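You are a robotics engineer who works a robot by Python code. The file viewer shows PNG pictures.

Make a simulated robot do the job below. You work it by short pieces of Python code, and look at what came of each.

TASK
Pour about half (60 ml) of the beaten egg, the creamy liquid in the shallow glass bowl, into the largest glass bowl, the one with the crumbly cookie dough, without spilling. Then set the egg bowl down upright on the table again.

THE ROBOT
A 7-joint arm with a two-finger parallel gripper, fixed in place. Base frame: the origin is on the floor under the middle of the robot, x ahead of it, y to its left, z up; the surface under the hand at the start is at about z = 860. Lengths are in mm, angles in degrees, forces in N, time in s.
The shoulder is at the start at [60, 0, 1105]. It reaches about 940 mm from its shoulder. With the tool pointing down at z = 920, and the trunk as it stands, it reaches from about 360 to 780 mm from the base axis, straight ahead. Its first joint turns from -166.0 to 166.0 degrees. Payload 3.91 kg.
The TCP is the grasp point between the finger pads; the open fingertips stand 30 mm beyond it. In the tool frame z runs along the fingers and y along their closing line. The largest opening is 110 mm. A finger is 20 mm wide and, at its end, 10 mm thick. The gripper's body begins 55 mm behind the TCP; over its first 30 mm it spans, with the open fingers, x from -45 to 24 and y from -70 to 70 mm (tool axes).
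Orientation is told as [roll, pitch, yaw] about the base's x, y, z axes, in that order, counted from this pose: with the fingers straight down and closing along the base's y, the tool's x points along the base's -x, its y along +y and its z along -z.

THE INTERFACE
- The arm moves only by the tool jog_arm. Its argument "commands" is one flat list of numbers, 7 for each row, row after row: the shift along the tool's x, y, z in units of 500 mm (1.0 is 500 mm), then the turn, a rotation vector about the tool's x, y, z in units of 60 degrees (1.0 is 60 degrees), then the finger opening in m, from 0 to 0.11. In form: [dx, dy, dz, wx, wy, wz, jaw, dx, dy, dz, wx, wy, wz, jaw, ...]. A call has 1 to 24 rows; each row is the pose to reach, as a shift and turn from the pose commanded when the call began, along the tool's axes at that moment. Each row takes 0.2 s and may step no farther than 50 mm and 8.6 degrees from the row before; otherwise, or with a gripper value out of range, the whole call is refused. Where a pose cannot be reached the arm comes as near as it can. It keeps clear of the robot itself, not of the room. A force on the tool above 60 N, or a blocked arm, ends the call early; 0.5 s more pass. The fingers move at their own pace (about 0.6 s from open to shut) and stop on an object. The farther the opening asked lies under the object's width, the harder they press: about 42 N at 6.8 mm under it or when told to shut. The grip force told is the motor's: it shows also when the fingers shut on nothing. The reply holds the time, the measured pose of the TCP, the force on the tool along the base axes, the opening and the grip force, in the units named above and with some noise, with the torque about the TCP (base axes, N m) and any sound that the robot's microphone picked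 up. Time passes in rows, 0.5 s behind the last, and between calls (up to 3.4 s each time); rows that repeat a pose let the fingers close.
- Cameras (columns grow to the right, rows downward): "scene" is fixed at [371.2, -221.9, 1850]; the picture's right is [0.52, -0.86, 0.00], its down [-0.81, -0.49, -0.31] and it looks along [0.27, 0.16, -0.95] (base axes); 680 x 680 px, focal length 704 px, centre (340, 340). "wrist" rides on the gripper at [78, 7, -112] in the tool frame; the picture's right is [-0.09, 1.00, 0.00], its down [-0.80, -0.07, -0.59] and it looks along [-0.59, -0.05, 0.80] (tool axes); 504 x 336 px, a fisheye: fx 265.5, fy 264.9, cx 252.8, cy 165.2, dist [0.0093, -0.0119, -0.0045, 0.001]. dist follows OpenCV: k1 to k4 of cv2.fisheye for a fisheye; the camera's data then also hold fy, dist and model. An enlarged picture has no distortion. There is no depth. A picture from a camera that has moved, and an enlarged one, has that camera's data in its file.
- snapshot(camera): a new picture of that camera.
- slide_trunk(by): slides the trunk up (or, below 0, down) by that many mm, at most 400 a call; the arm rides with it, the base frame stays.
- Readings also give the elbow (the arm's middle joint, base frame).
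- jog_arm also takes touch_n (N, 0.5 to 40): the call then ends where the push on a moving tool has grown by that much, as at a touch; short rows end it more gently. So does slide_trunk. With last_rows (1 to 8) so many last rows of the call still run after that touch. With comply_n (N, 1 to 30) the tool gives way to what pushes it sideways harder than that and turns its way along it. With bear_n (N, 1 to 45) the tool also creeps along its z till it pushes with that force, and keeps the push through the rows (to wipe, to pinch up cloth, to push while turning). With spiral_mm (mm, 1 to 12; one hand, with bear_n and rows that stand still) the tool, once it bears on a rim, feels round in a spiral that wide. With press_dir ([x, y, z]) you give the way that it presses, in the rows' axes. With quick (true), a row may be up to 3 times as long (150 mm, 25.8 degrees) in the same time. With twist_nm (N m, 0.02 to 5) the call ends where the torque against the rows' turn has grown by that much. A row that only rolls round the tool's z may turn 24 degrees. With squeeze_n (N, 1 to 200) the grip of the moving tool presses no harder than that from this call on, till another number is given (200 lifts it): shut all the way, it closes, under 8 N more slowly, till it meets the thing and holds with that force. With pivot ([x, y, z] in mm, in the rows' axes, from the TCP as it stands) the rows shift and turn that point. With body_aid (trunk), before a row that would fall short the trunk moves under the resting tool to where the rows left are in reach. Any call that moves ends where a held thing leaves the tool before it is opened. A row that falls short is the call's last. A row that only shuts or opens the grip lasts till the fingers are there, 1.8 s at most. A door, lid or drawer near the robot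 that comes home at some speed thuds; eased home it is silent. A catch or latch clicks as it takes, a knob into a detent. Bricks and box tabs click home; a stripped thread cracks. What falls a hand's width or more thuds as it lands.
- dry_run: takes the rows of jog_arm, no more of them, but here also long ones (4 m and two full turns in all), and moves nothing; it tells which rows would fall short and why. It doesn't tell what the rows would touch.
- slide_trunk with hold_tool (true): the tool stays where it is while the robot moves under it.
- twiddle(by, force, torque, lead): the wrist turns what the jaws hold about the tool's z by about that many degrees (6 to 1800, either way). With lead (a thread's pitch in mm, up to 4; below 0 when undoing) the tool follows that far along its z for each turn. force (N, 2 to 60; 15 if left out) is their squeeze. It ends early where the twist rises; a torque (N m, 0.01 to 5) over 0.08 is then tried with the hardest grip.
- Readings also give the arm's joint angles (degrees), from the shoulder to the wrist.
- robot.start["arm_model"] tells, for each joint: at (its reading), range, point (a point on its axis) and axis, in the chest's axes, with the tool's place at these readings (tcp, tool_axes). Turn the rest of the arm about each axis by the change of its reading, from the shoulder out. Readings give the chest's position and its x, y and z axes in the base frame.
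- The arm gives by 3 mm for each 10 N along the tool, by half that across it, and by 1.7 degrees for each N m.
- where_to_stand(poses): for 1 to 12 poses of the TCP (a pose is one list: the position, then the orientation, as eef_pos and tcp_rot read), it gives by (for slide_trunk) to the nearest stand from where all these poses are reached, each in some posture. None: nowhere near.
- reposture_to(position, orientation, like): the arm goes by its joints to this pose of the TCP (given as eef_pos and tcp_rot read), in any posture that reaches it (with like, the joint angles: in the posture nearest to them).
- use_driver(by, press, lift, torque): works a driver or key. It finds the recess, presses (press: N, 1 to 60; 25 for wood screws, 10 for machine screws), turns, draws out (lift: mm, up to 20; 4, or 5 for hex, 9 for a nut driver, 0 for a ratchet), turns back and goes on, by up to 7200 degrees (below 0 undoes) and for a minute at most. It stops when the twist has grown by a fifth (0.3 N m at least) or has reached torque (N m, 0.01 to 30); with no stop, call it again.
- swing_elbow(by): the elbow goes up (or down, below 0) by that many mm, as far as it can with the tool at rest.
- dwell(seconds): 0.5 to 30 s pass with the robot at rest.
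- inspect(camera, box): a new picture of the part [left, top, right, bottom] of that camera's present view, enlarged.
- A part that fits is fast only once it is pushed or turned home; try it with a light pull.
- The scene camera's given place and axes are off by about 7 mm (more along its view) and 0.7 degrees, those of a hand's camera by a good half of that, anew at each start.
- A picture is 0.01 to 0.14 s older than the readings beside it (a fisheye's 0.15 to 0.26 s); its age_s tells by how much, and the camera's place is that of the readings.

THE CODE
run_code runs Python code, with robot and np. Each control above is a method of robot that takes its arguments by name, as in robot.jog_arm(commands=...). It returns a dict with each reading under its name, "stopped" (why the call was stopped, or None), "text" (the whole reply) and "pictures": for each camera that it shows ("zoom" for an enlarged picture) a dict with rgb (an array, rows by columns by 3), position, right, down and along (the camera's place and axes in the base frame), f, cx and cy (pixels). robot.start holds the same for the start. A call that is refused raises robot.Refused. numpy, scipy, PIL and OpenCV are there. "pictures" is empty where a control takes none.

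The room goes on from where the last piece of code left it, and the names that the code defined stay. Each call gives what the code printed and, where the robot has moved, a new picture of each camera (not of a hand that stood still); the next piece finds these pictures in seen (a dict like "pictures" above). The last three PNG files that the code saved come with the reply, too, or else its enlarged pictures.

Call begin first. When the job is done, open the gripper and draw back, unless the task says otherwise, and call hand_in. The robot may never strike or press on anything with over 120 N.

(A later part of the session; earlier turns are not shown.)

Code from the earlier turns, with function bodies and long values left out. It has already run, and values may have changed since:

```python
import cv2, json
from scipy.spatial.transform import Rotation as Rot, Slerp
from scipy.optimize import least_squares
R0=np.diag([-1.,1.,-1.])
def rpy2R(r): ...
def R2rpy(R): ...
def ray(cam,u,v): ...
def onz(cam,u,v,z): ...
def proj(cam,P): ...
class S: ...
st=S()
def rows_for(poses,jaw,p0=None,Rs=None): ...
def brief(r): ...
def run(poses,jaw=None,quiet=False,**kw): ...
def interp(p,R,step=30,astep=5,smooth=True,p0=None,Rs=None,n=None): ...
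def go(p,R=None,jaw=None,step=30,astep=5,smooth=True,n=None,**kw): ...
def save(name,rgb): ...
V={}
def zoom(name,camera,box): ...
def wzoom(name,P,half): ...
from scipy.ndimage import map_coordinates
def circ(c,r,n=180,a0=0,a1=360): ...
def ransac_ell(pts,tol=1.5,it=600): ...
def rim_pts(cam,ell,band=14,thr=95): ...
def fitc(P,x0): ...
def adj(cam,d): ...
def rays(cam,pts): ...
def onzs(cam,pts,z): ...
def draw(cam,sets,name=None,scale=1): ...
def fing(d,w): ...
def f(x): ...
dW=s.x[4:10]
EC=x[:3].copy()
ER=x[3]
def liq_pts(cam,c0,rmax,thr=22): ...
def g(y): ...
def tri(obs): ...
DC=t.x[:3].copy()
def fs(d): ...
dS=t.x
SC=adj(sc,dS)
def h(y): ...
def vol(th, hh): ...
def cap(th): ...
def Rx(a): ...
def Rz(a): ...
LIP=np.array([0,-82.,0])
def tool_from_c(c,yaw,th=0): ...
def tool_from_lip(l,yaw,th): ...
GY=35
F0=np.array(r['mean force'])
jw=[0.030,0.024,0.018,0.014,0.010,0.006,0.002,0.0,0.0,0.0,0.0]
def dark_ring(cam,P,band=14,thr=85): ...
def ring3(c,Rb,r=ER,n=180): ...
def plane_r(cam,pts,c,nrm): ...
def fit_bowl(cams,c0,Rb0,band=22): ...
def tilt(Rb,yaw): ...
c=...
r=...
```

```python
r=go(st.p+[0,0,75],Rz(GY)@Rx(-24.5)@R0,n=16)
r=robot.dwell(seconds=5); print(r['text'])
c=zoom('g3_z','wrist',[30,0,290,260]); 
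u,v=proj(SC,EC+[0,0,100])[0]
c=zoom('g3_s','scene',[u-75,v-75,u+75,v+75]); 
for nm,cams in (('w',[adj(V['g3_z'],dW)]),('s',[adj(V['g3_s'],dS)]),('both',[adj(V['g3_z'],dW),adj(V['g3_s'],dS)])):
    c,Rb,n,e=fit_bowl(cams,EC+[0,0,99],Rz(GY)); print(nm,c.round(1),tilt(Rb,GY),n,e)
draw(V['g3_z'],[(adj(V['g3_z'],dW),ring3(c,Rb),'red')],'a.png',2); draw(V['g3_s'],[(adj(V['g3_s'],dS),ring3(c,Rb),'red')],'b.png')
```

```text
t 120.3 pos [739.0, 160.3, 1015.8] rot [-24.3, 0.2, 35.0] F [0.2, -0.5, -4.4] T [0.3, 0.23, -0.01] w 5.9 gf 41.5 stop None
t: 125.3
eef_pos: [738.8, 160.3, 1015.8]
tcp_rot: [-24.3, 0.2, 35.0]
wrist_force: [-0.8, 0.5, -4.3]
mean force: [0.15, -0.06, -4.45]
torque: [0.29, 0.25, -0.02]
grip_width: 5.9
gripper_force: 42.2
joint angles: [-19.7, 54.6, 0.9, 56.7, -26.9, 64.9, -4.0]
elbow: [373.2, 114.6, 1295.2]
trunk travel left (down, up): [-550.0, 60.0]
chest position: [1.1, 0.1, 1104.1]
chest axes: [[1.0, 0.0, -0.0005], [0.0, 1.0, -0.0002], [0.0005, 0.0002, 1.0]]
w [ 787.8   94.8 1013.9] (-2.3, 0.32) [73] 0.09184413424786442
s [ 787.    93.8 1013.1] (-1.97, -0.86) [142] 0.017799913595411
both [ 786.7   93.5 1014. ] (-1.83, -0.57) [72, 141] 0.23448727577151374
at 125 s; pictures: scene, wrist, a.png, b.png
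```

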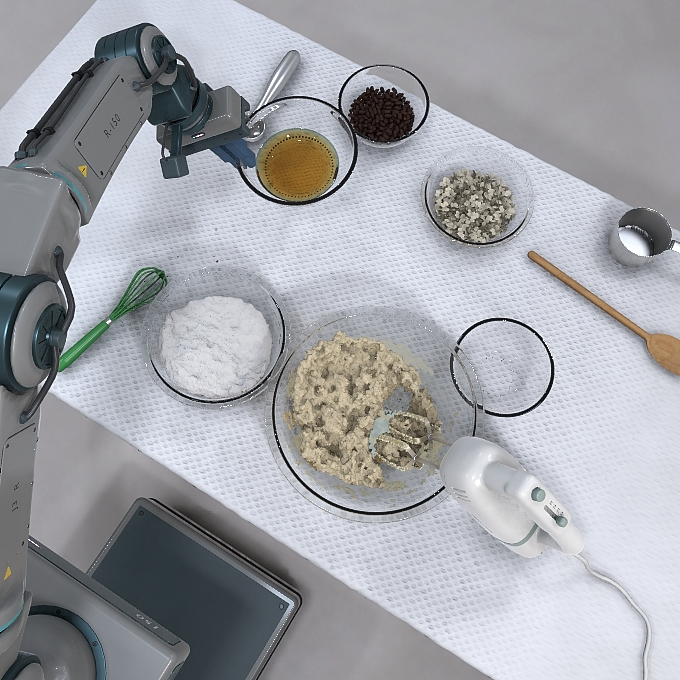

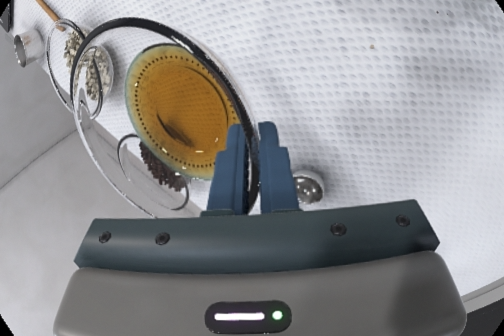

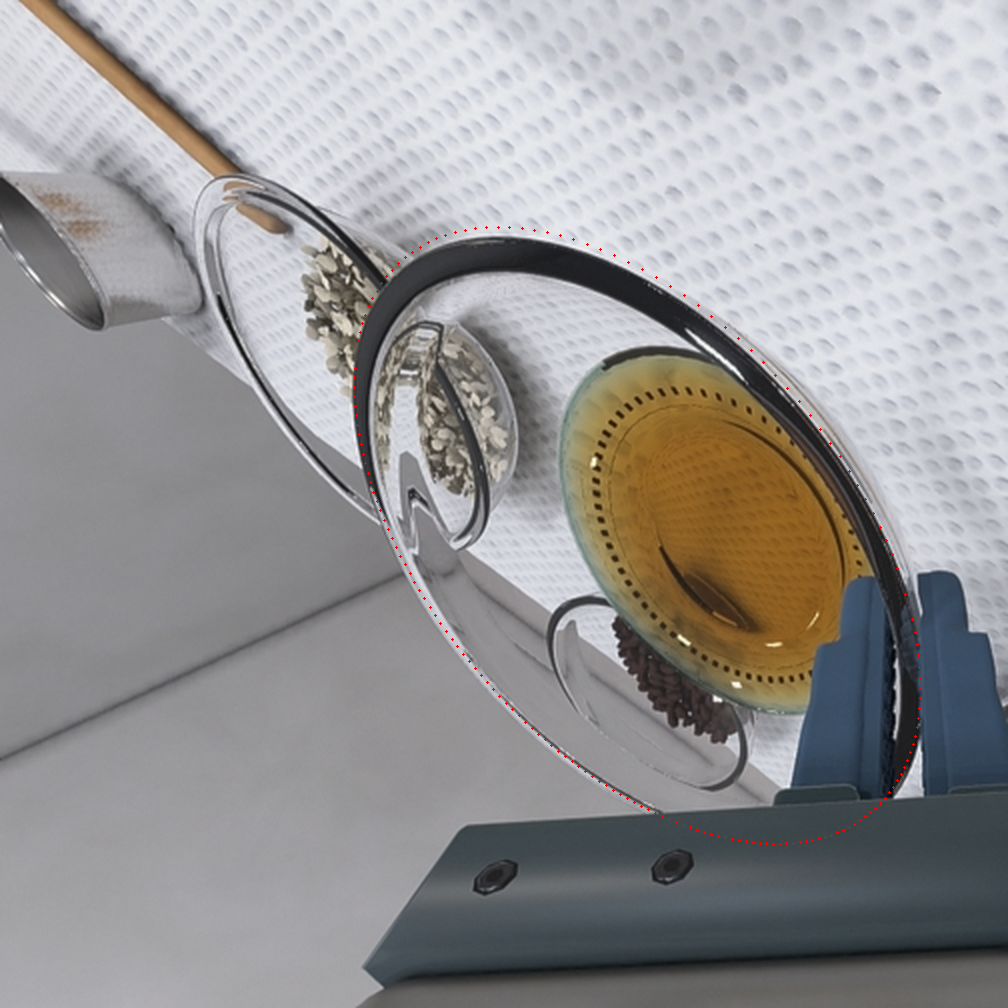

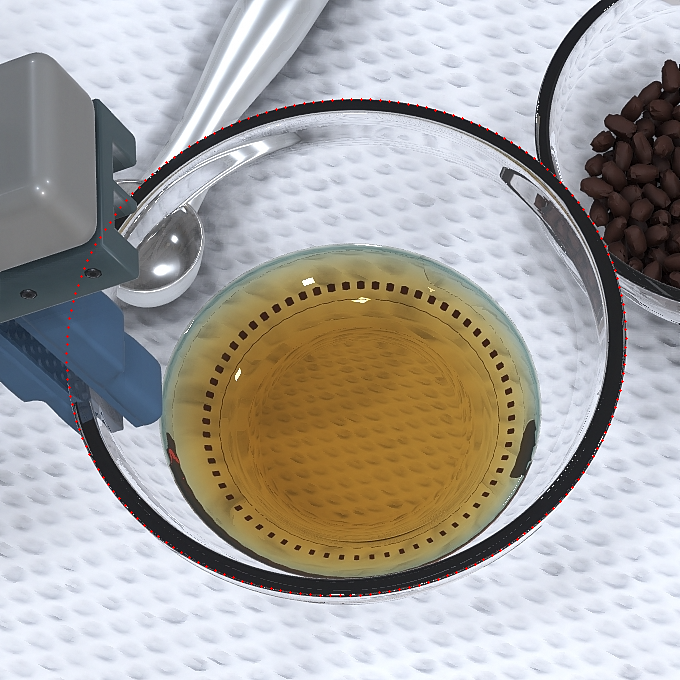

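```python
pt=np.array(r['eef_pos']);Rt=rpy2R(r['tcp_rot'])
cb=np.array([787.3,94.3,1013.6]); Rb=Rz(GY)@Rx(-2.1)@Rot.from_euler('y',-0.2,degrees=True).as_matrix()
gp=Rb.T@(pt-cb); gR=Rb.T@Rt; print(gp.round(1),R2rpy(gR).round(2))
def bowl_pose(r):
    pt=np.array(r['eef_pos']);Rt=rpy2R(r['tcp_rot']); Rb=Rt@gR.T; return pt-Rb@gp,Rb
PY=-10
p1,R1=tool_from_c([780,90,1050],GY,0); go(p1,R1,n=10)
p2,R2=tool_from_lip([552,-156,1050],PY,0); print(p2,R2rpy(R2))
poses=[tool_from_lip([552,-156,max(994,1050-56*t_/30)],PY,t_) for t_ in (0,15,30,45,50)]
print(robot.dry_run(commands=rows_for([(p2,R2)]+poses,0.0))['text'])
go(p2,R2,n=24)
r=robot.dwell(seconds=3)
r=robot.dwell(seconds=30); print(r['text']); W0=r['mean force'][2]
c,Rb=bowl_pose(r); print(c,tilt(Rb,PY))
u,v=proj(SC,c)[0]
zoom('p0_s','scene',[u-90,v-90,u+90,v+90]); zoom('p0_z','wrist',[30,0,290,260])
save('a.png',V['p0_s']['rgb']);save('b.png',V['p0_z']['rgb'])
```

```text
[-1.9 81.7  5.2] [-22.2    0.4    0.01]
t 127.6 pos [731.5, 156.4, 1056.0] rot [-22.2, 0.2, 34.9] F [-1.2, 1.0, -3.9] T [0.29, 0.24, 0.0] w 5.9 gf 42.3 stop None
[ 578.60785442    5.58126012 1055.20550637] [-22.19996163   0.39986568  -9.99267109]
every row is in reach
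t 132.7 pos [580.3, 6.3, 1055.1] rot [-22.2, 0.2, -10.0] F [0.0, 0.1, -5.6] T [0.34, -0.06, 0.03] w 5.9 gf 41.7 stop None
t: 165.7
eef_pos: [580.4, 6.4, 1055.0]
tcp_rot: [-22.2, 0.2, -10.1]
wrist_force: [-1.2, 0.6, -3.6]
mean force: [0.04, -0.01, -4.39]
torque: [0.35, -0.08, -0.02]
grip_width: 5.9
gripper_force: 42.0
joint angles: [-15.6, 31.5, -9.4, 93.0, -18.0, 64.0, 26.4]
elbow: [282.2, 55.5, 1409.4]
trunk travel left (down, up): [-550.0, 60.0]
chest position: [1.0, 0.0, 1104.1]
chest axes: [[1.0, 0.0, -0.0004], [0.0, 1.0, -0.0001], [0.0004, 0.0001, 1.0]]
[ 567.89777484  -74.40689885 1049.80101322] (-0.0, -0.2)
at 166 s; pictures: scene, wrist, a.png, b.png
```

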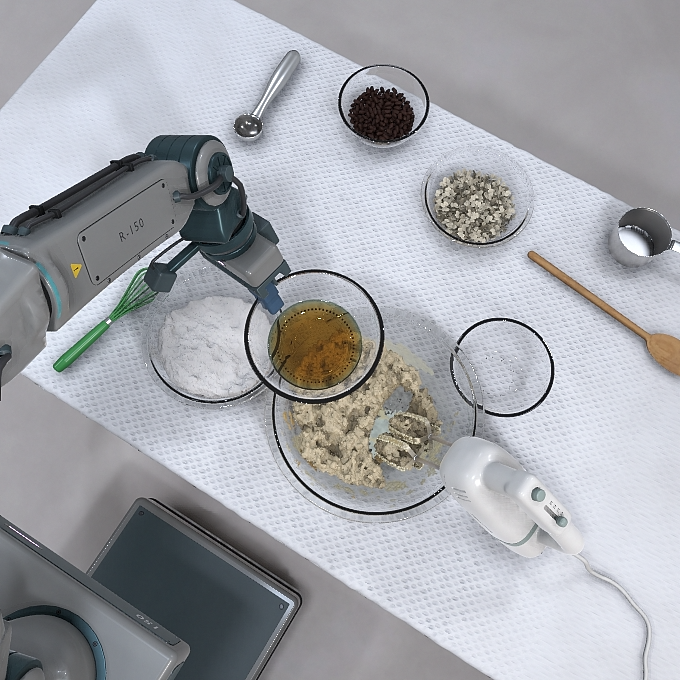

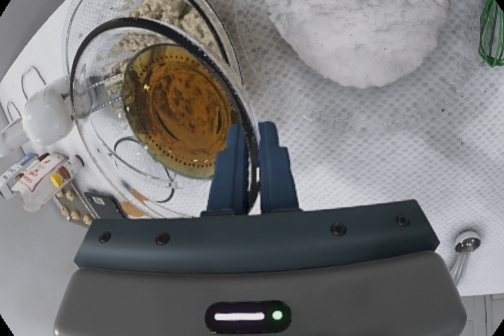

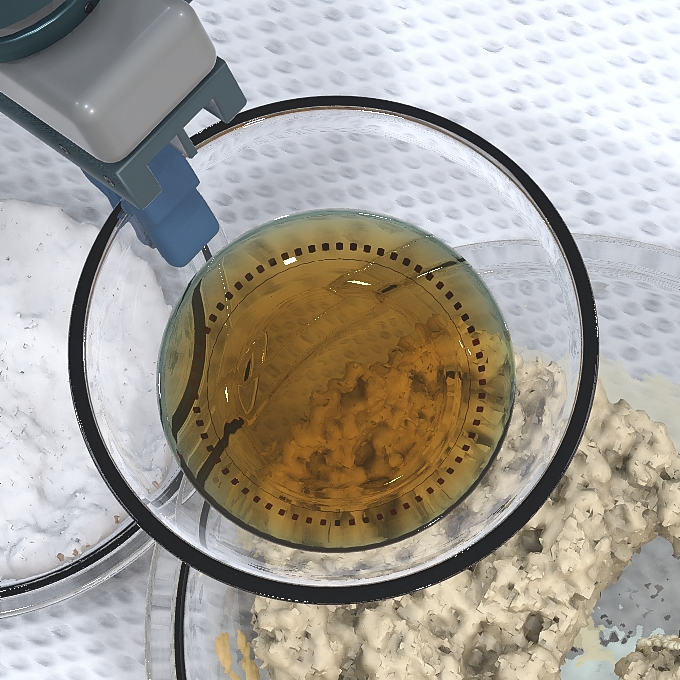

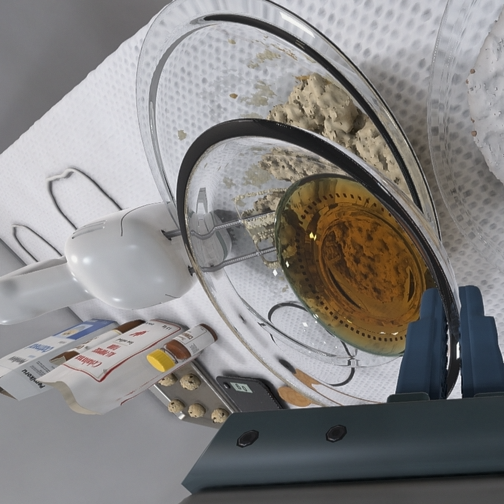

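```python
def shift(a,b,box):
    A=V[a]['rgb'].astype(np.float32).mean(2)[box[1]:box[3],box[0]:box[2]]; B=V[b]['rgb'].astype(np.float32).mean(2)[box[1]:box[3],box[0]:box[2]]
    return A,B
def rimsig(k):
    g=V[k]['rgb'].astype(float).mean(2); o=[]
    for col in (235,260,290):
        v=g[108:150,col]; k_=np.where(v<60)[0]; o.append((108+int(k_[-1])) if len(k_) else None)
    for row in (175,195):
        v=g[row,165:205]; k_=np.where(v<70)[0]; o.append((165+int(k_[-1])) if len(k_) else None)
    return o
for k in ('g1_z','g2_z','g3_z','p0_z'): print(k,rimsig(k))
r=robot.dwell(seconds=30); print(r['mean force']); W0=(W0+r['mean force'][2])/2
cs=adj(V['p0_s'],dS); c1,Rb1,n,e=fit_bowl([cs],c,Rb); print(c1.round(1),tilt(Rb1,PY),n,e)
def lipz(t_): return float(np.interp(t_,[0,10,20,30,36,45],[1050,1034,1018,1003,996,992]))
LXY=[552,-156]; TH=0
def tilt_to(th,rate=4.0,**kw):
    global TH
    n=max(2,int(np.ceil(abs(th-TH)/rate/0.2*1.3))); ts=TH+(th-TH)*(1-np.cos(np.pi*np.arange(1,n+1)/n))/2
    r=run([tool_from_lip(LXY+[lipz(t_)],PY,t_) for t_ in ts],**kw); TH=th; return r
# clearance to the dough bowl's lip
po=np.array([(38,-60),(46,-56),(52.4,-52),(58,-48),(62.4,-44),(66.5,-40),(70,-36),(75,-28),(78.5,-20),(81.6,-12),(84.5,0),(20,-60),(0,-60)])
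S3=np.vstack([circ([0,0,z],r_,72) for r_,z in po]); DRIM=np.vstack([circ([DC[0],DC[1],964],r_,240) for r_ in (128,135,142)])
from scipy.spatial.distance import cdist
for t_ in (0,10,20,25,30,35,40,45):
    Rq=Rz(PY)@Rx(t_); Q=np.array(LXY+[lipz(t_)])+(S3-LIP)@Rq.T; i=Q[:,2].argmin(); print(t_,round(cdist(Q,DRIM).min()),Q[i].round())
tilt_to(24,rate=5)
r=robot.dwell(seconds=10); print(r['mean force'],r['torque']); c,Rb=bowl_pose(r); print(c,tilt(Rb,PY))
SB=[265,290,425,450]
zoom('p1_s','scene',SB); zoom('p1_z','wrist',[30,0,290,260]); print(rimsig('p1_z'))
save('a.png',V['p1_s']['rgb']);save('b.png',V['p1_z']['rgb'])
```

```text
g1_z [134, 137, 146, 174, 169]
g2_z [136, 135, 141, 188, 184]
g3_z [136, 135, 141, 189, 184]
p0_z [136, 135, 141, 189, 184]
[-0.01, 0.0, -4.4]
[ 565.6  -73.7 1049.9] (0.26, -0.84) [152] 0.014265600962403369
0 26 [604. -82. 990.]
10 26 [ 561. -103.  983.]
20 24 [563. -95. 977.]
25 24 [563. -92. 975.]
30 23 [562. -98. 973.]
35 24 [ 561. -103.  972.]
40 28 [ 561. -108.  973.]
45 31 [ 559. -117.  975.]
t 203.2 pos [575.8, -9.4, 1082.1] rot [2.0, 0.3, -9.7] F [-1.2, 0.6, -4.0] T [0.32, -0.07, -0.01] w 5.9 gf 42.1 stop None
[0.02, -0.03, -4.43] [0.3, -0.06, 0.01]
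[ 566.43060548  -81.91360636 1045.49758112] (24.0, -0.0)
[136, 135, 141, 189, 184]
at 213 s; pictures: scene, wrist, a.png, b.png
```

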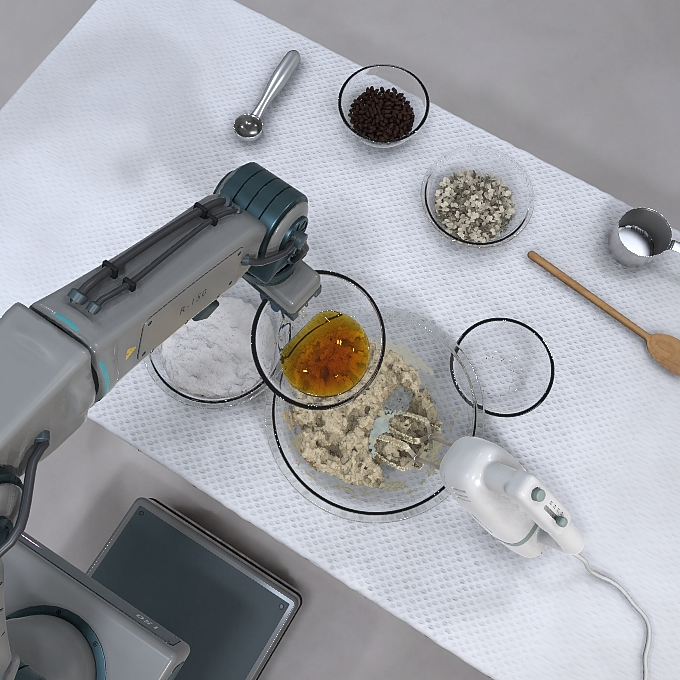

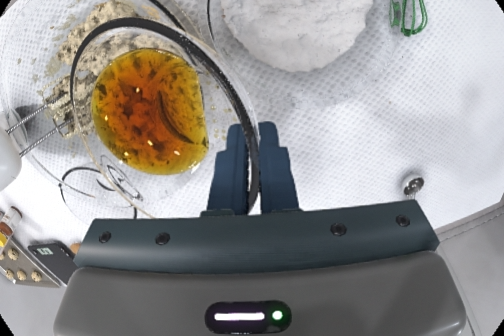

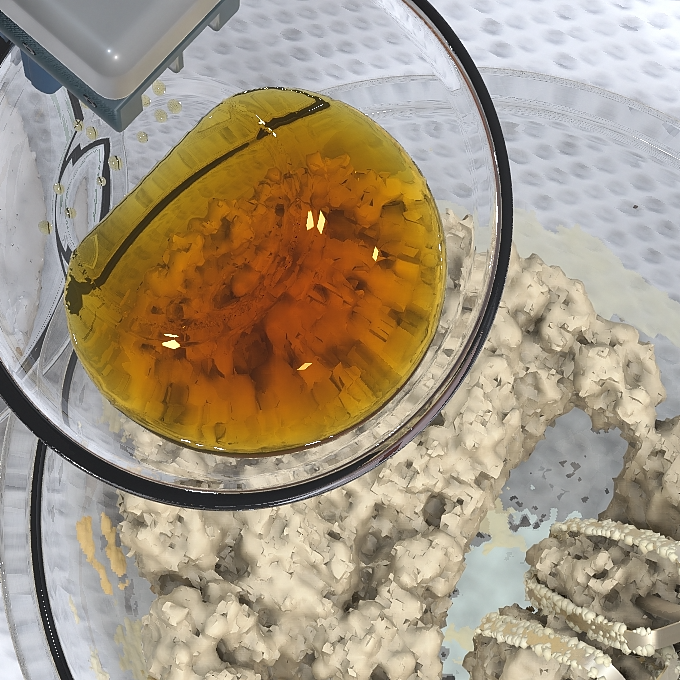

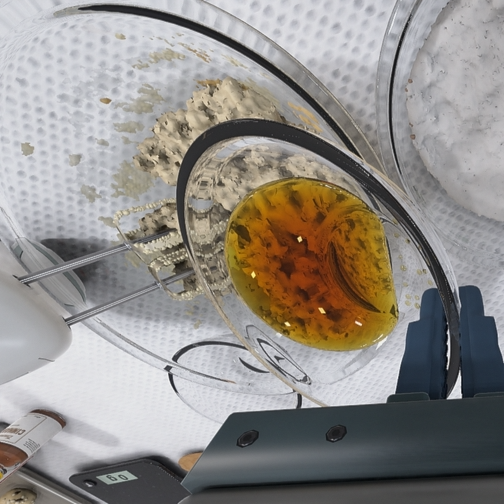

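```python
def look(nm,sec=10):
    r=robot.dwell(seconds=sec); c,Rb=bowl_pose(r); print(nm,'t',r['t'],'F',r['mean force'],'poured~',round((r['mean force'][2]-W0)/9.81*1000/1.03,1),'tilt',tilt(Rb,PY),[l for l in r['text'].split('\n') if 'sound' in l or 'hear' in l])
    zoom(nm+'_s','scene',SB); zoom(nm+'_z','wrist',[30,0,290,260]); V[nm+'_pose']=(c,Rb); print(rimsig(nm+'_z'))
    save('a.png',V[nm+'_s']['rgb']);save('b.png',V[nm+'_z']['rgb']); return r
tilt_to(32,rate=2)
r=look('p2',6)
```

```text
t 219.1 pos [574.2, -22.3, 1091.8] rot [10.0, 0.4, -9.7] F [-0.5, -0.2, -4.8] T [0.26, -0.02, 0.02] w 5.9 gf 41.9 stop None
p2 t 225.4 F [-0.03, 0.1, -4.4] poured~ -0.5 tilt (32.1, 0.1) []
[136, 135, 141, 188, 184]
at 225 s; pictures: scene, wrist, a.png, b.png
```

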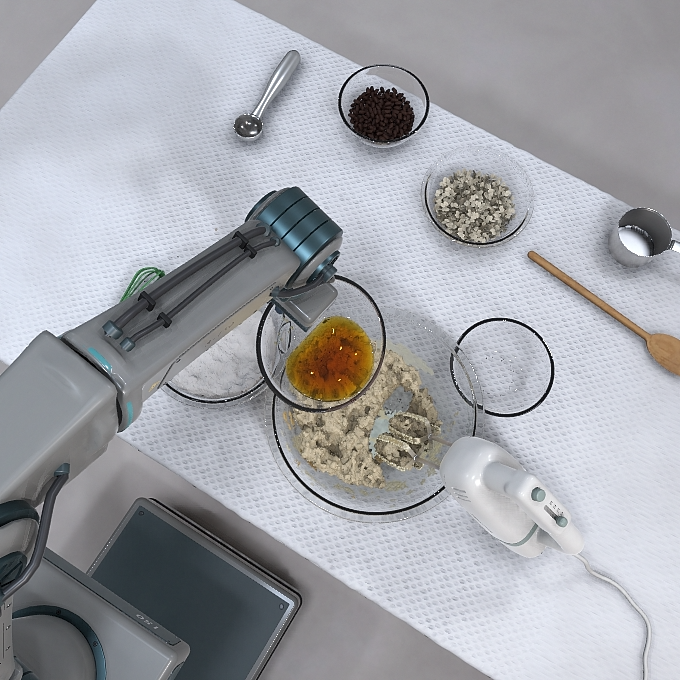

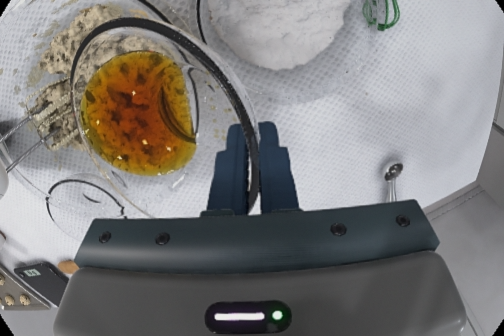

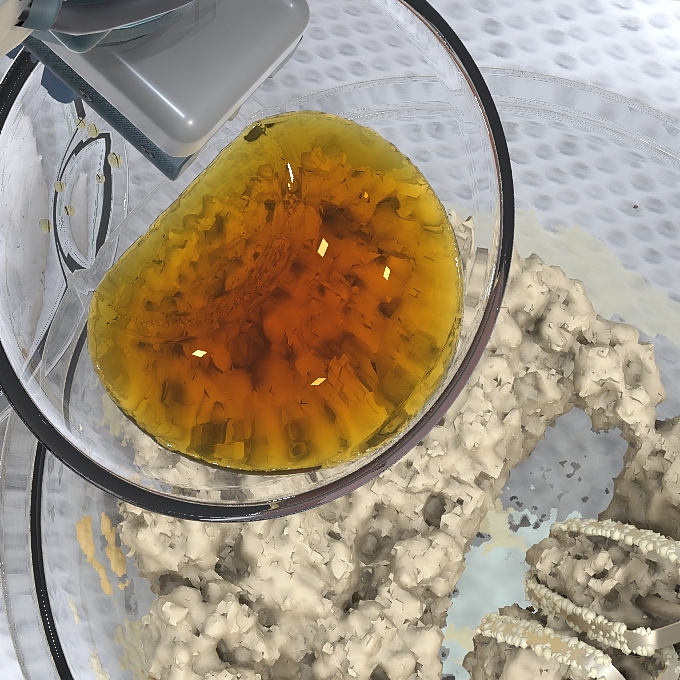

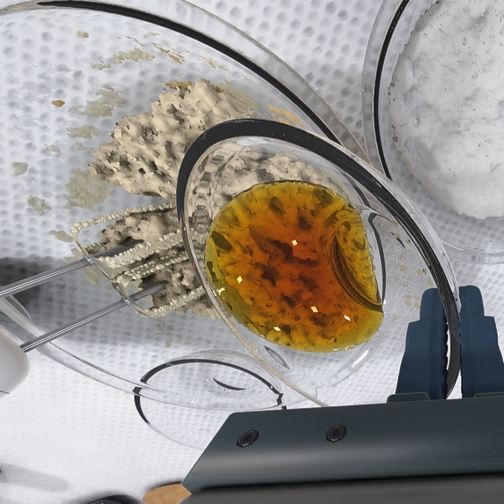

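```python
tilt_to(37.5,rate=2.5)
zoom('p3a_s','scene',SB); save('c.png',V['p3a_s']['rgb'])
robot.dwell(seconds=4)
r=look('p3',15)
```

```text
t 228.9 pos [573.4, -31.3, 1099.9] rot [15.2, 0.4, -9.7] F [0.1, -0.9, -4.9] T [0.22, -0.02, 0.0] w 5.9 gf 42.2 stop None
p3 t 249.2 F [0.05, -0.04, -4.12] poured~ 27.2 tilt (37.4, 0.1) []
[136, 135, 141, 188, 183]
at 249 s; pictures: scene, wrist, c.png, a.png, b.png
```

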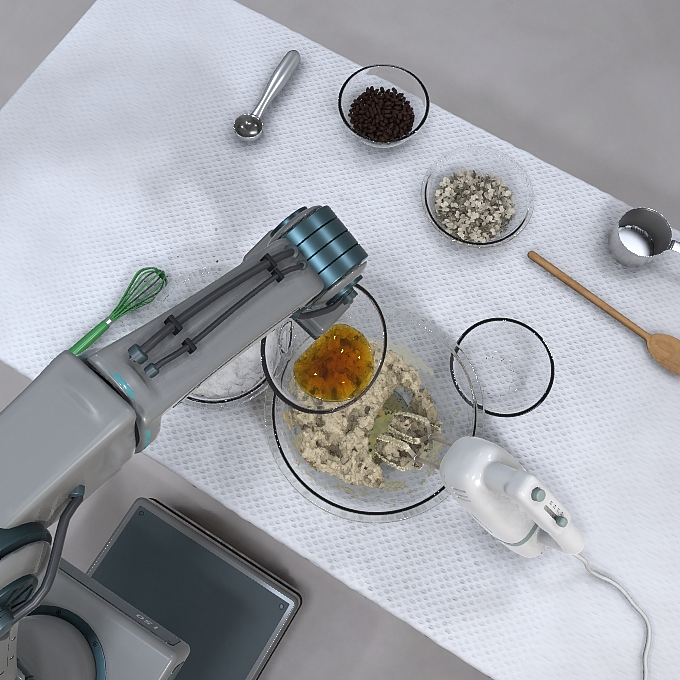

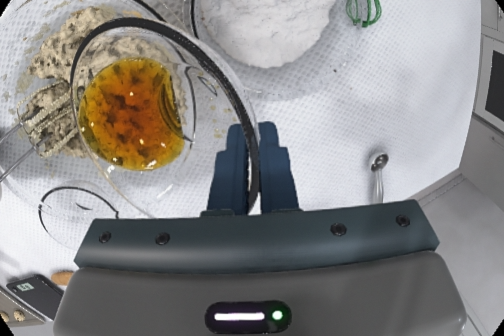

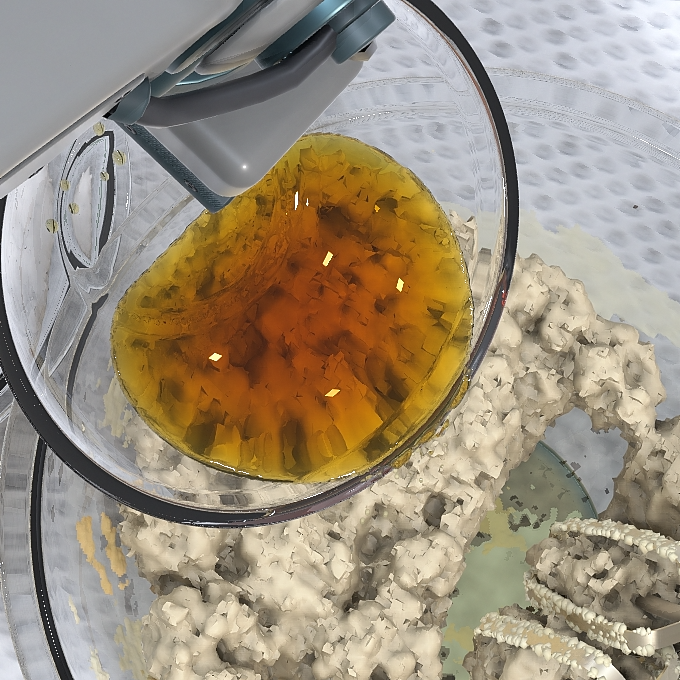

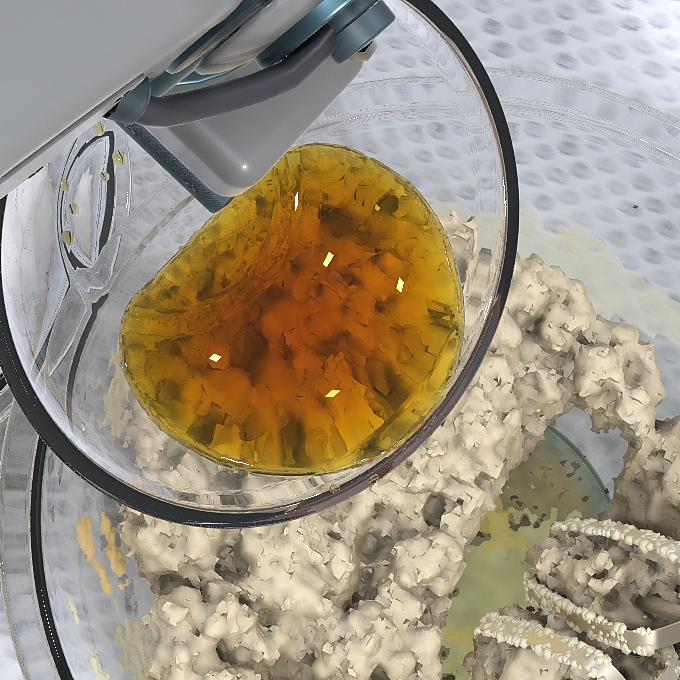

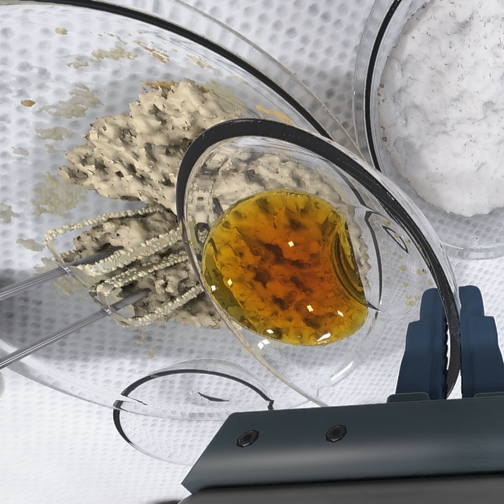

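```python
r=robot.dwell(seconds=30); print(r['mean force'],round((r['mean force'][2]-W0)/9.81*1000/1.03,1))
tilt_to(40.5,rate=2.5)
robot.dwell(seconds=6)
r=look('p4',30)
r=robot.dwell(seconds=30); print(r['mean force'],round((r['mean force'][2]-W0)/9.81*1000/1.03,1))
```

```text
[-0.03, -0.01, -4.17] 22.3
t 281.1 pos [571.6, -34.6, 1105.0] rot [18.2, 0.2, -9.8] F [0.6, 0.7, -4.7] T [0.16, -0.01, 0.01] w 5.9 gf 41.4 stop None
p4 t 317.7 F [-0.06, 0.01, -3.98] poured~ 41.1 tilt (40.4, -0.12) []
[136, 135, 141, 188, 183]
[0.01, 0.01, -3.93] 46.0
at 348 s; pictures: scene, wrist, a.png, b.png
```

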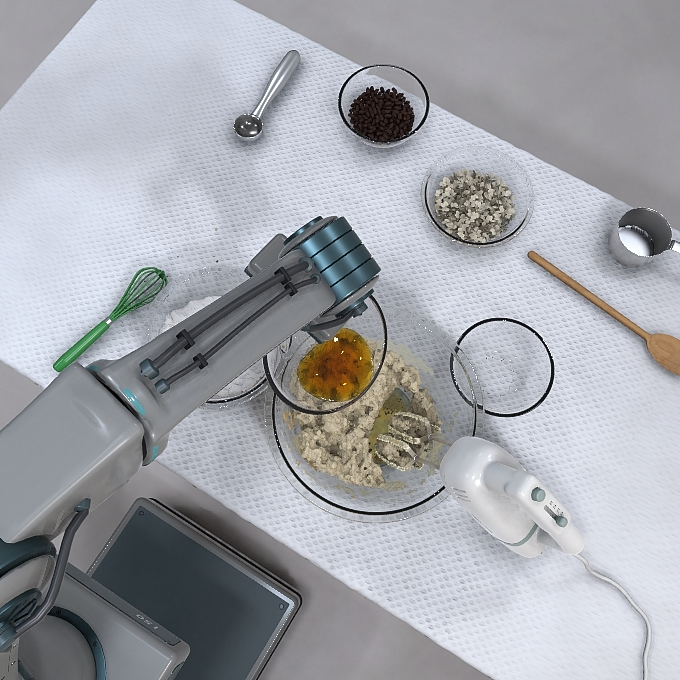

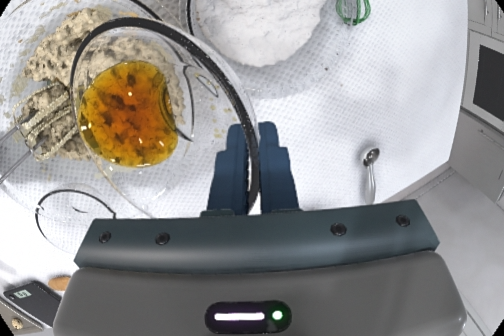

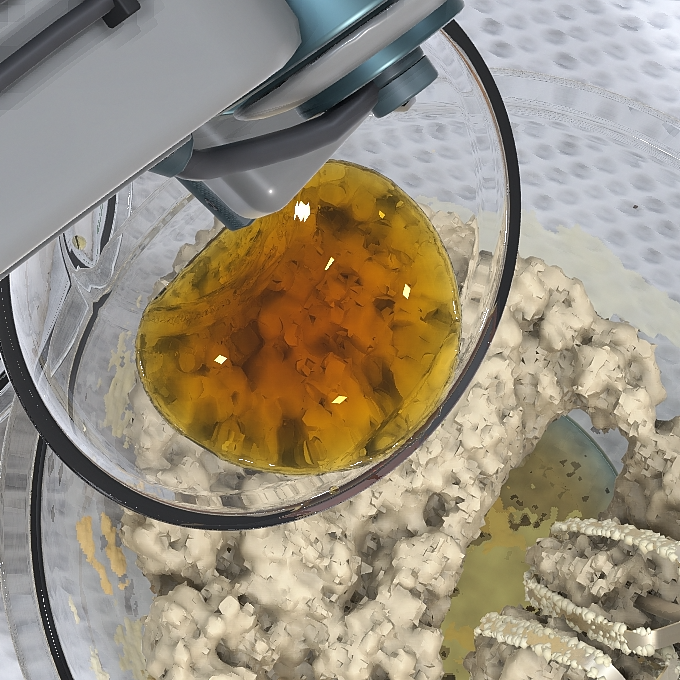

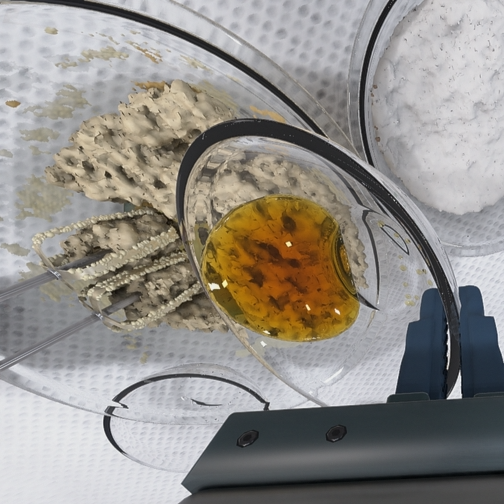

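```python
def contour(cam):
    im=cam['rgb'].astype(float); s=((im[...,0]+im[...,1])/2-im[...,2])/(im.max(2)+10)
    m=(s>0.42).astype(np.uint8); m=cv2.morphologyEx(m,cv2.MORPH_CLOSE,np.ones((5,5),np.uint8)); m=cv2.morphologyEx(m,cv2.MORPH_OPEN,np.ones((9,9),np.uint8))
    cs,_=cv2.findContours(m,cv2.RETR_EXTERNAL,cv2.CHAIN_APPROX_NONE); return cv2.convexHull(max(cs,key=cv2.contourArea))[:,0,:]+0.5
def area_model(th,hh): return (vol(th,hh+0.5)-vol(th,hh-0.5))*1000
from scipy.optimize import brentq
def est(nm,th=None,c=None):
    cam=adj(V[nm+'_z'],dW); ct=contour(cam)
    if c is None: c,Rb=V[nm+'_pose']; th=tilt(Rb,PY)[0]
    def A(hh):
        q=onzs(cam,ct,c[2]+hh); return cv2.contourArea(q[:,:2].astype(np.float32))
    hh=brentq(lambda h_:A(h_)-area_model(th,h_),-62,-38); return round(A(hh)),round(hh,1),round(vol(th,hh),1),round(hh+79.6*np.sin(np.radians(th)),1)
print('p1',est('p1',24.0,np.array([566.4,-81.9,1045.5])))
for nm in ('p2','p3','p4'): print(nm,est(nm))
```

```text
p1 (9679, -42.9, 101.6, np.float64(-10.5))
p2 (9216, -44.5, 101.9, np.float64(-2.2))
p3 (7580, -49.6, 70.3, np.float64(-1.2))
p4 (6834, -52.2, 57.1, np.float64(-0.6))
at 348 s; pictures: none, as the robot has not moved
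```

```python
tilt_to(42.0,rate=2.0)
robot.dwell(seconds=10)
r=look('p5',30); print(est('p5'))
tilt_to(0,rate=8)
robot.dwell(seconds=5)
r=robot.dwell(seconds=30); print(r['mean force'],round((r['mean force'][2]-W0)/9.81*1000/1.03,1))
c,Rb=bowl_pose(r); print(c,tilt(Rb,PY)); V['l1_pose']=(c,Rb)
u,v=proj(SC,c)[0]
zoom('l1_s','scene',[u-90,v-90,u+90,v+90]); zoom('l1_z','wrist',[30,0,290,260])
save('a.png',V['l1_s']['rgb']);save('b.png',V['l1_z']['rgb'])
```

```text
t 349.0 pos [572.4, -38.6, 1107.6] rot [20.0, 0.2, -9.6] F [0.0, -0.6, -2.3] T [0.19, -0.07, 0.01] w 5.9 gf 41.6 stop None
p5 t 389.3 F [0.02, 0.03, -3.89] poured~ 50.0 tilt (42.1, 0.02) []
[135, 134, 141, 188, 184]
(6462, -53.6, 50.8, np.float64(-0.3))
t 397.1 pos [578.1, 5.7, 1055.9] rot [-22.2, 0.3, -10.0] F [0.2, 0.4, -3.4] T [0.27, -0.02, 0.0] w 5.9 gf 42.3 stop None
[0.02, -0.01, -3.89] 50.0
[ 565.18883872  -75.30530709 1050.2977707 ] (-0.0, -0.1)
at 432 s; pictures: scene, wrist, a.png, b.png
```

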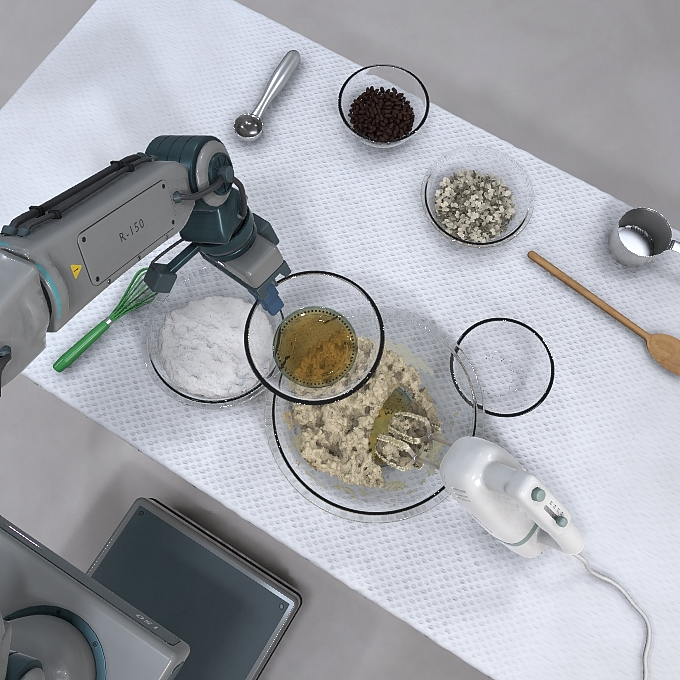

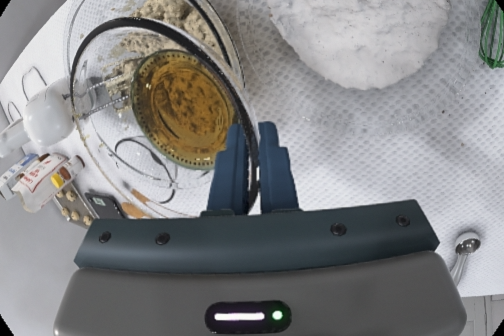

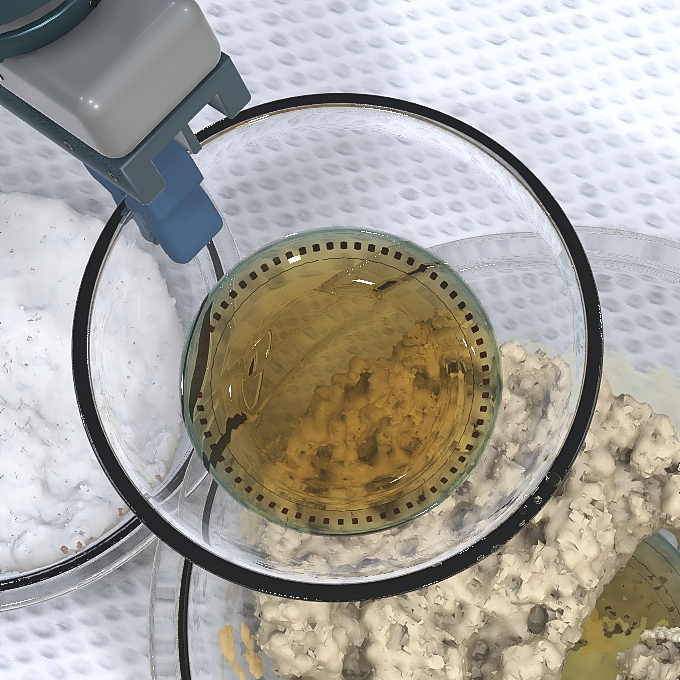

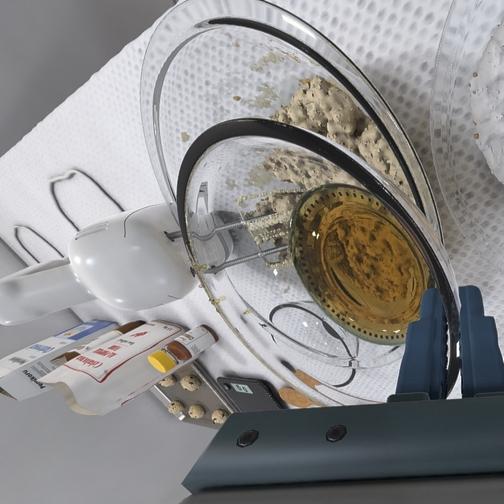

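```python
tilt_to(36,rate=7,quiet=True)
robot.dwell(seconds=2)
tilt_to(43.7,rate=2.0)
robot.dwell(seconds=10)
r=look('p6',30); print(est('p6')); save('c.png',V['p6_s']['rgb'])
tilt_to(0,rate=8)
robot.dwell(seconds=5)
for i in range(2):
    r=robot.dwell(seconds=30); print(r['mean force'],round((r['mean force'][2]-W0)/9.81*1000/1.03,1))
c,Rb=bowl_pose(r); print(c,tilt(Rb,PY)); V['l2_pose']=(c,Rb)
u,v=proj(SC,c)[0]
zoom('l2_s','scene',[u-90,v-90,u+90,v+90]); zoom('l2_z','wrist',[30,0,290,260])
save('a.png',V['l2_s']['rgb']);save('b.png',V['l2_z']['rgb'])
```

```text
t 448.0 pos [571.0, -40.9, 1109.1] rot [21.4, 0.4, -9.6] F [0.0, -0.9, -3.8] T [0.14, -0.01, 0.0] w 5.9 gf 42.1 stop None
p6 t 488.2 F [0.02, -0.01, -3.77] poured~ 61.9 tilt (43.6, 0.17) []
[135, 134, 141, 188, 183]
(5871, -55.6, 41.4, np.float64(-0.7))
t 496.2 pos [579.1, 4.7, 1056.7] rot [-22.2, 0.6, -10.0] F [0.5, 0.2, -3.0] T [0.31, -0.06, 0.01] w 5.9 gf 42.3 stop None
[0.04, 0.02, -3.82] 56.9
[-0.03, 0.0, -3.81] 57.9
[ 566.70316371  -75.91297884 1051.24547844] (0.1, 0.2)
at 561 s; pictures: scene, wrist, c.png, a.png, b.png
```

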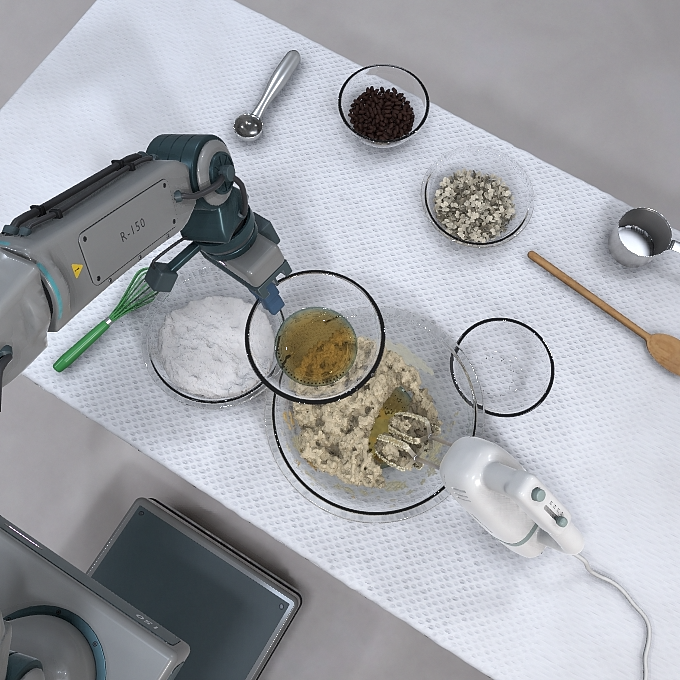

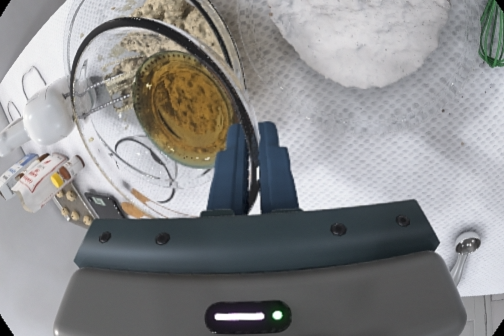

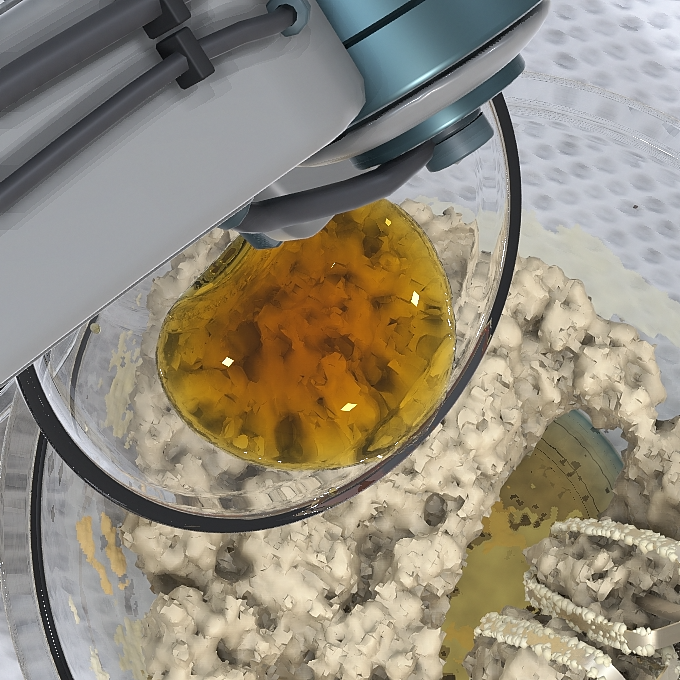

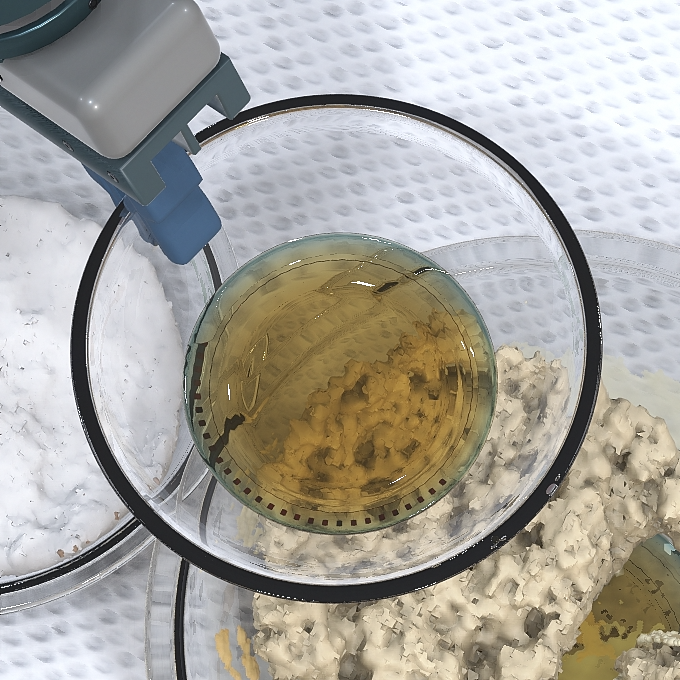

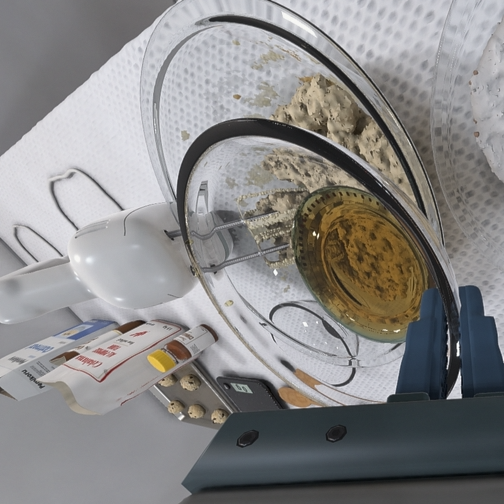

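```python
p1,R1=tool_from_c([EC[0],EC[1],1040],GY,0); go(p1,R1,n=24)
p1,R1=tool_from_c([EC[0],EC[1],934],GY,0); go(p1,R1,n=16)
r=robot.dwell(seconds=2); print(r['mean force'],r['torque']); c,Rb=bowl_pose(r); print(c,tilt(Rb,GY))
zoom('d0_s','scene',[225,115,365,255]); c1,Rb1,n,e=fit_bowl([adj(V['d0_s'],dS)],c,Rb); print(c1.round(1),tilt(Rb1,GY),n,e); save('a.png',V['d0_s']['rgb'])
```

```text
t 566.4 pos [736.4, 161.1, 1044.3] rot [-22.1, 0.2, 35.0] F [0.5, -0.1, -3.6] T [0.23, 0.2, 0.0] w 5.9 gf 42.2 stop None
t 569.9 pos [735.7, 161.5, 939.5] rot [-22.1, 0.2, 35.0] F [0.0, 0.9, -2.9] T [0.27, 0.2, 0.03] w 5.9 gf 42.1 stop None
[-0.04, -0.03, -3.68] [0.25, 0.19, 0.01]
[785.5081029   95.01212319 934.45834642] (0.1, -0.2)
[784.4  93.3 933. ] (0.14, -0.74) [152] 0.008303896115897658
at 572 s; pictures: scene, wrist, a.png
```

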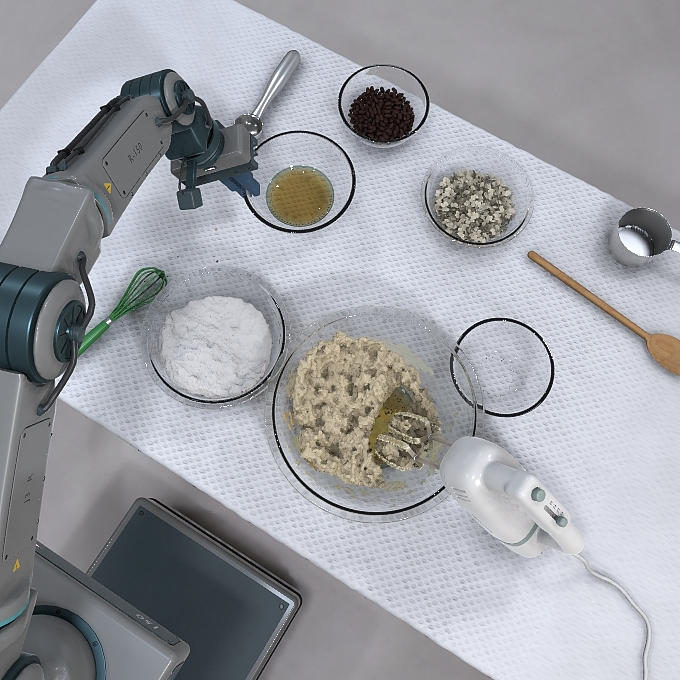

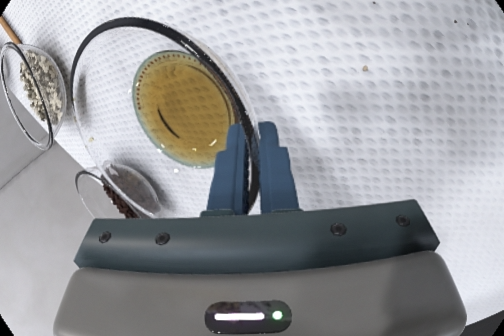

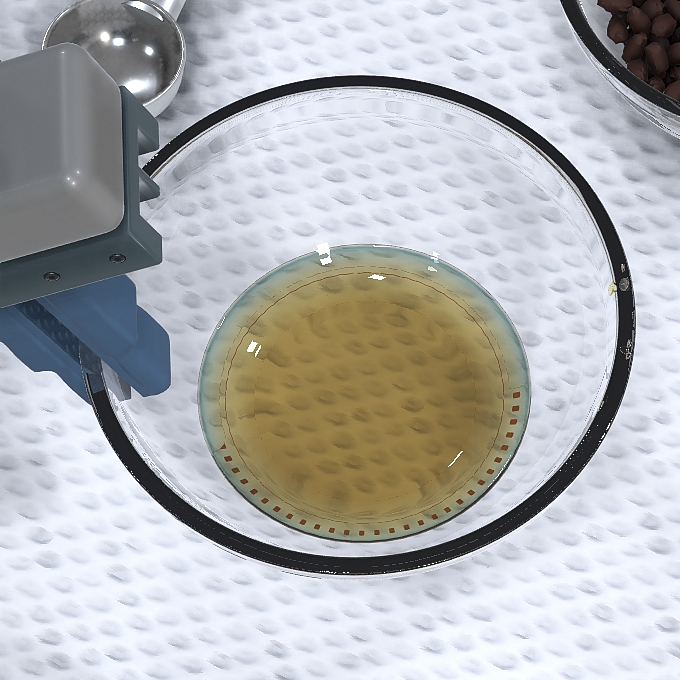

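```python
p1,R1=tool_from_c([EC[0],EC[1],916.5],GY,0); r=go(p1,R1,step=1.0,smooth=False,touch_n=3.0)
r=robot.dwell(seconds=3); print(r['mean force'],r['torque'],r['eef_pos']); c,Rb=bowl_pose(r); print(c,tilt(Rb,GY))
```

```text
t 575.8 pos [736.5, 159.2, 923.0] rot [-22.2, 0.3, 34.9] F [0.6, 0.6, -4.6] T [0.25, 0.16, -0.02] w 5.9 gf 42.0 stop None
[-0.1, 0.13, -3.56] [0.24, 0.2, 0.04] [736.5, 159.3, 923.0]
[784.79125362  93.31529242 917.7977707 ] (-0.0, -0.1)
at 579 s; pictures: scene, wrist
```

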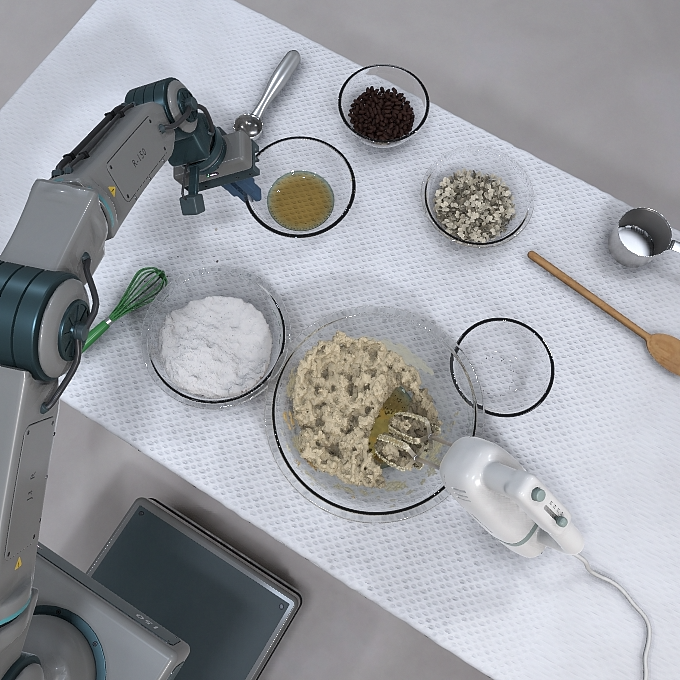

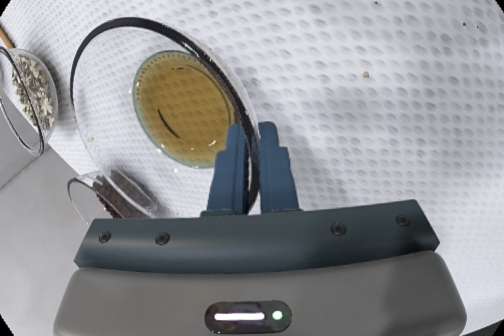

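```python
for i in range(8):
    go(st.p+[0,0,-0.7],st.R,n=2,quiet=True)
    r=robot.dwell(seconds=2); print(r['mean force'],r['torque'],r['eef_pos'],r['tcp_rot'])
    if r['mean force'][2]>-0.8: break
```

```text
[0.86, 0.73, -0.42] [0.11, 0.09, 0.05] [735.6, 160.0, 923.1] [-22.5, 0.4, 35.1]
at 581 s; pictures: scene, wrist
```

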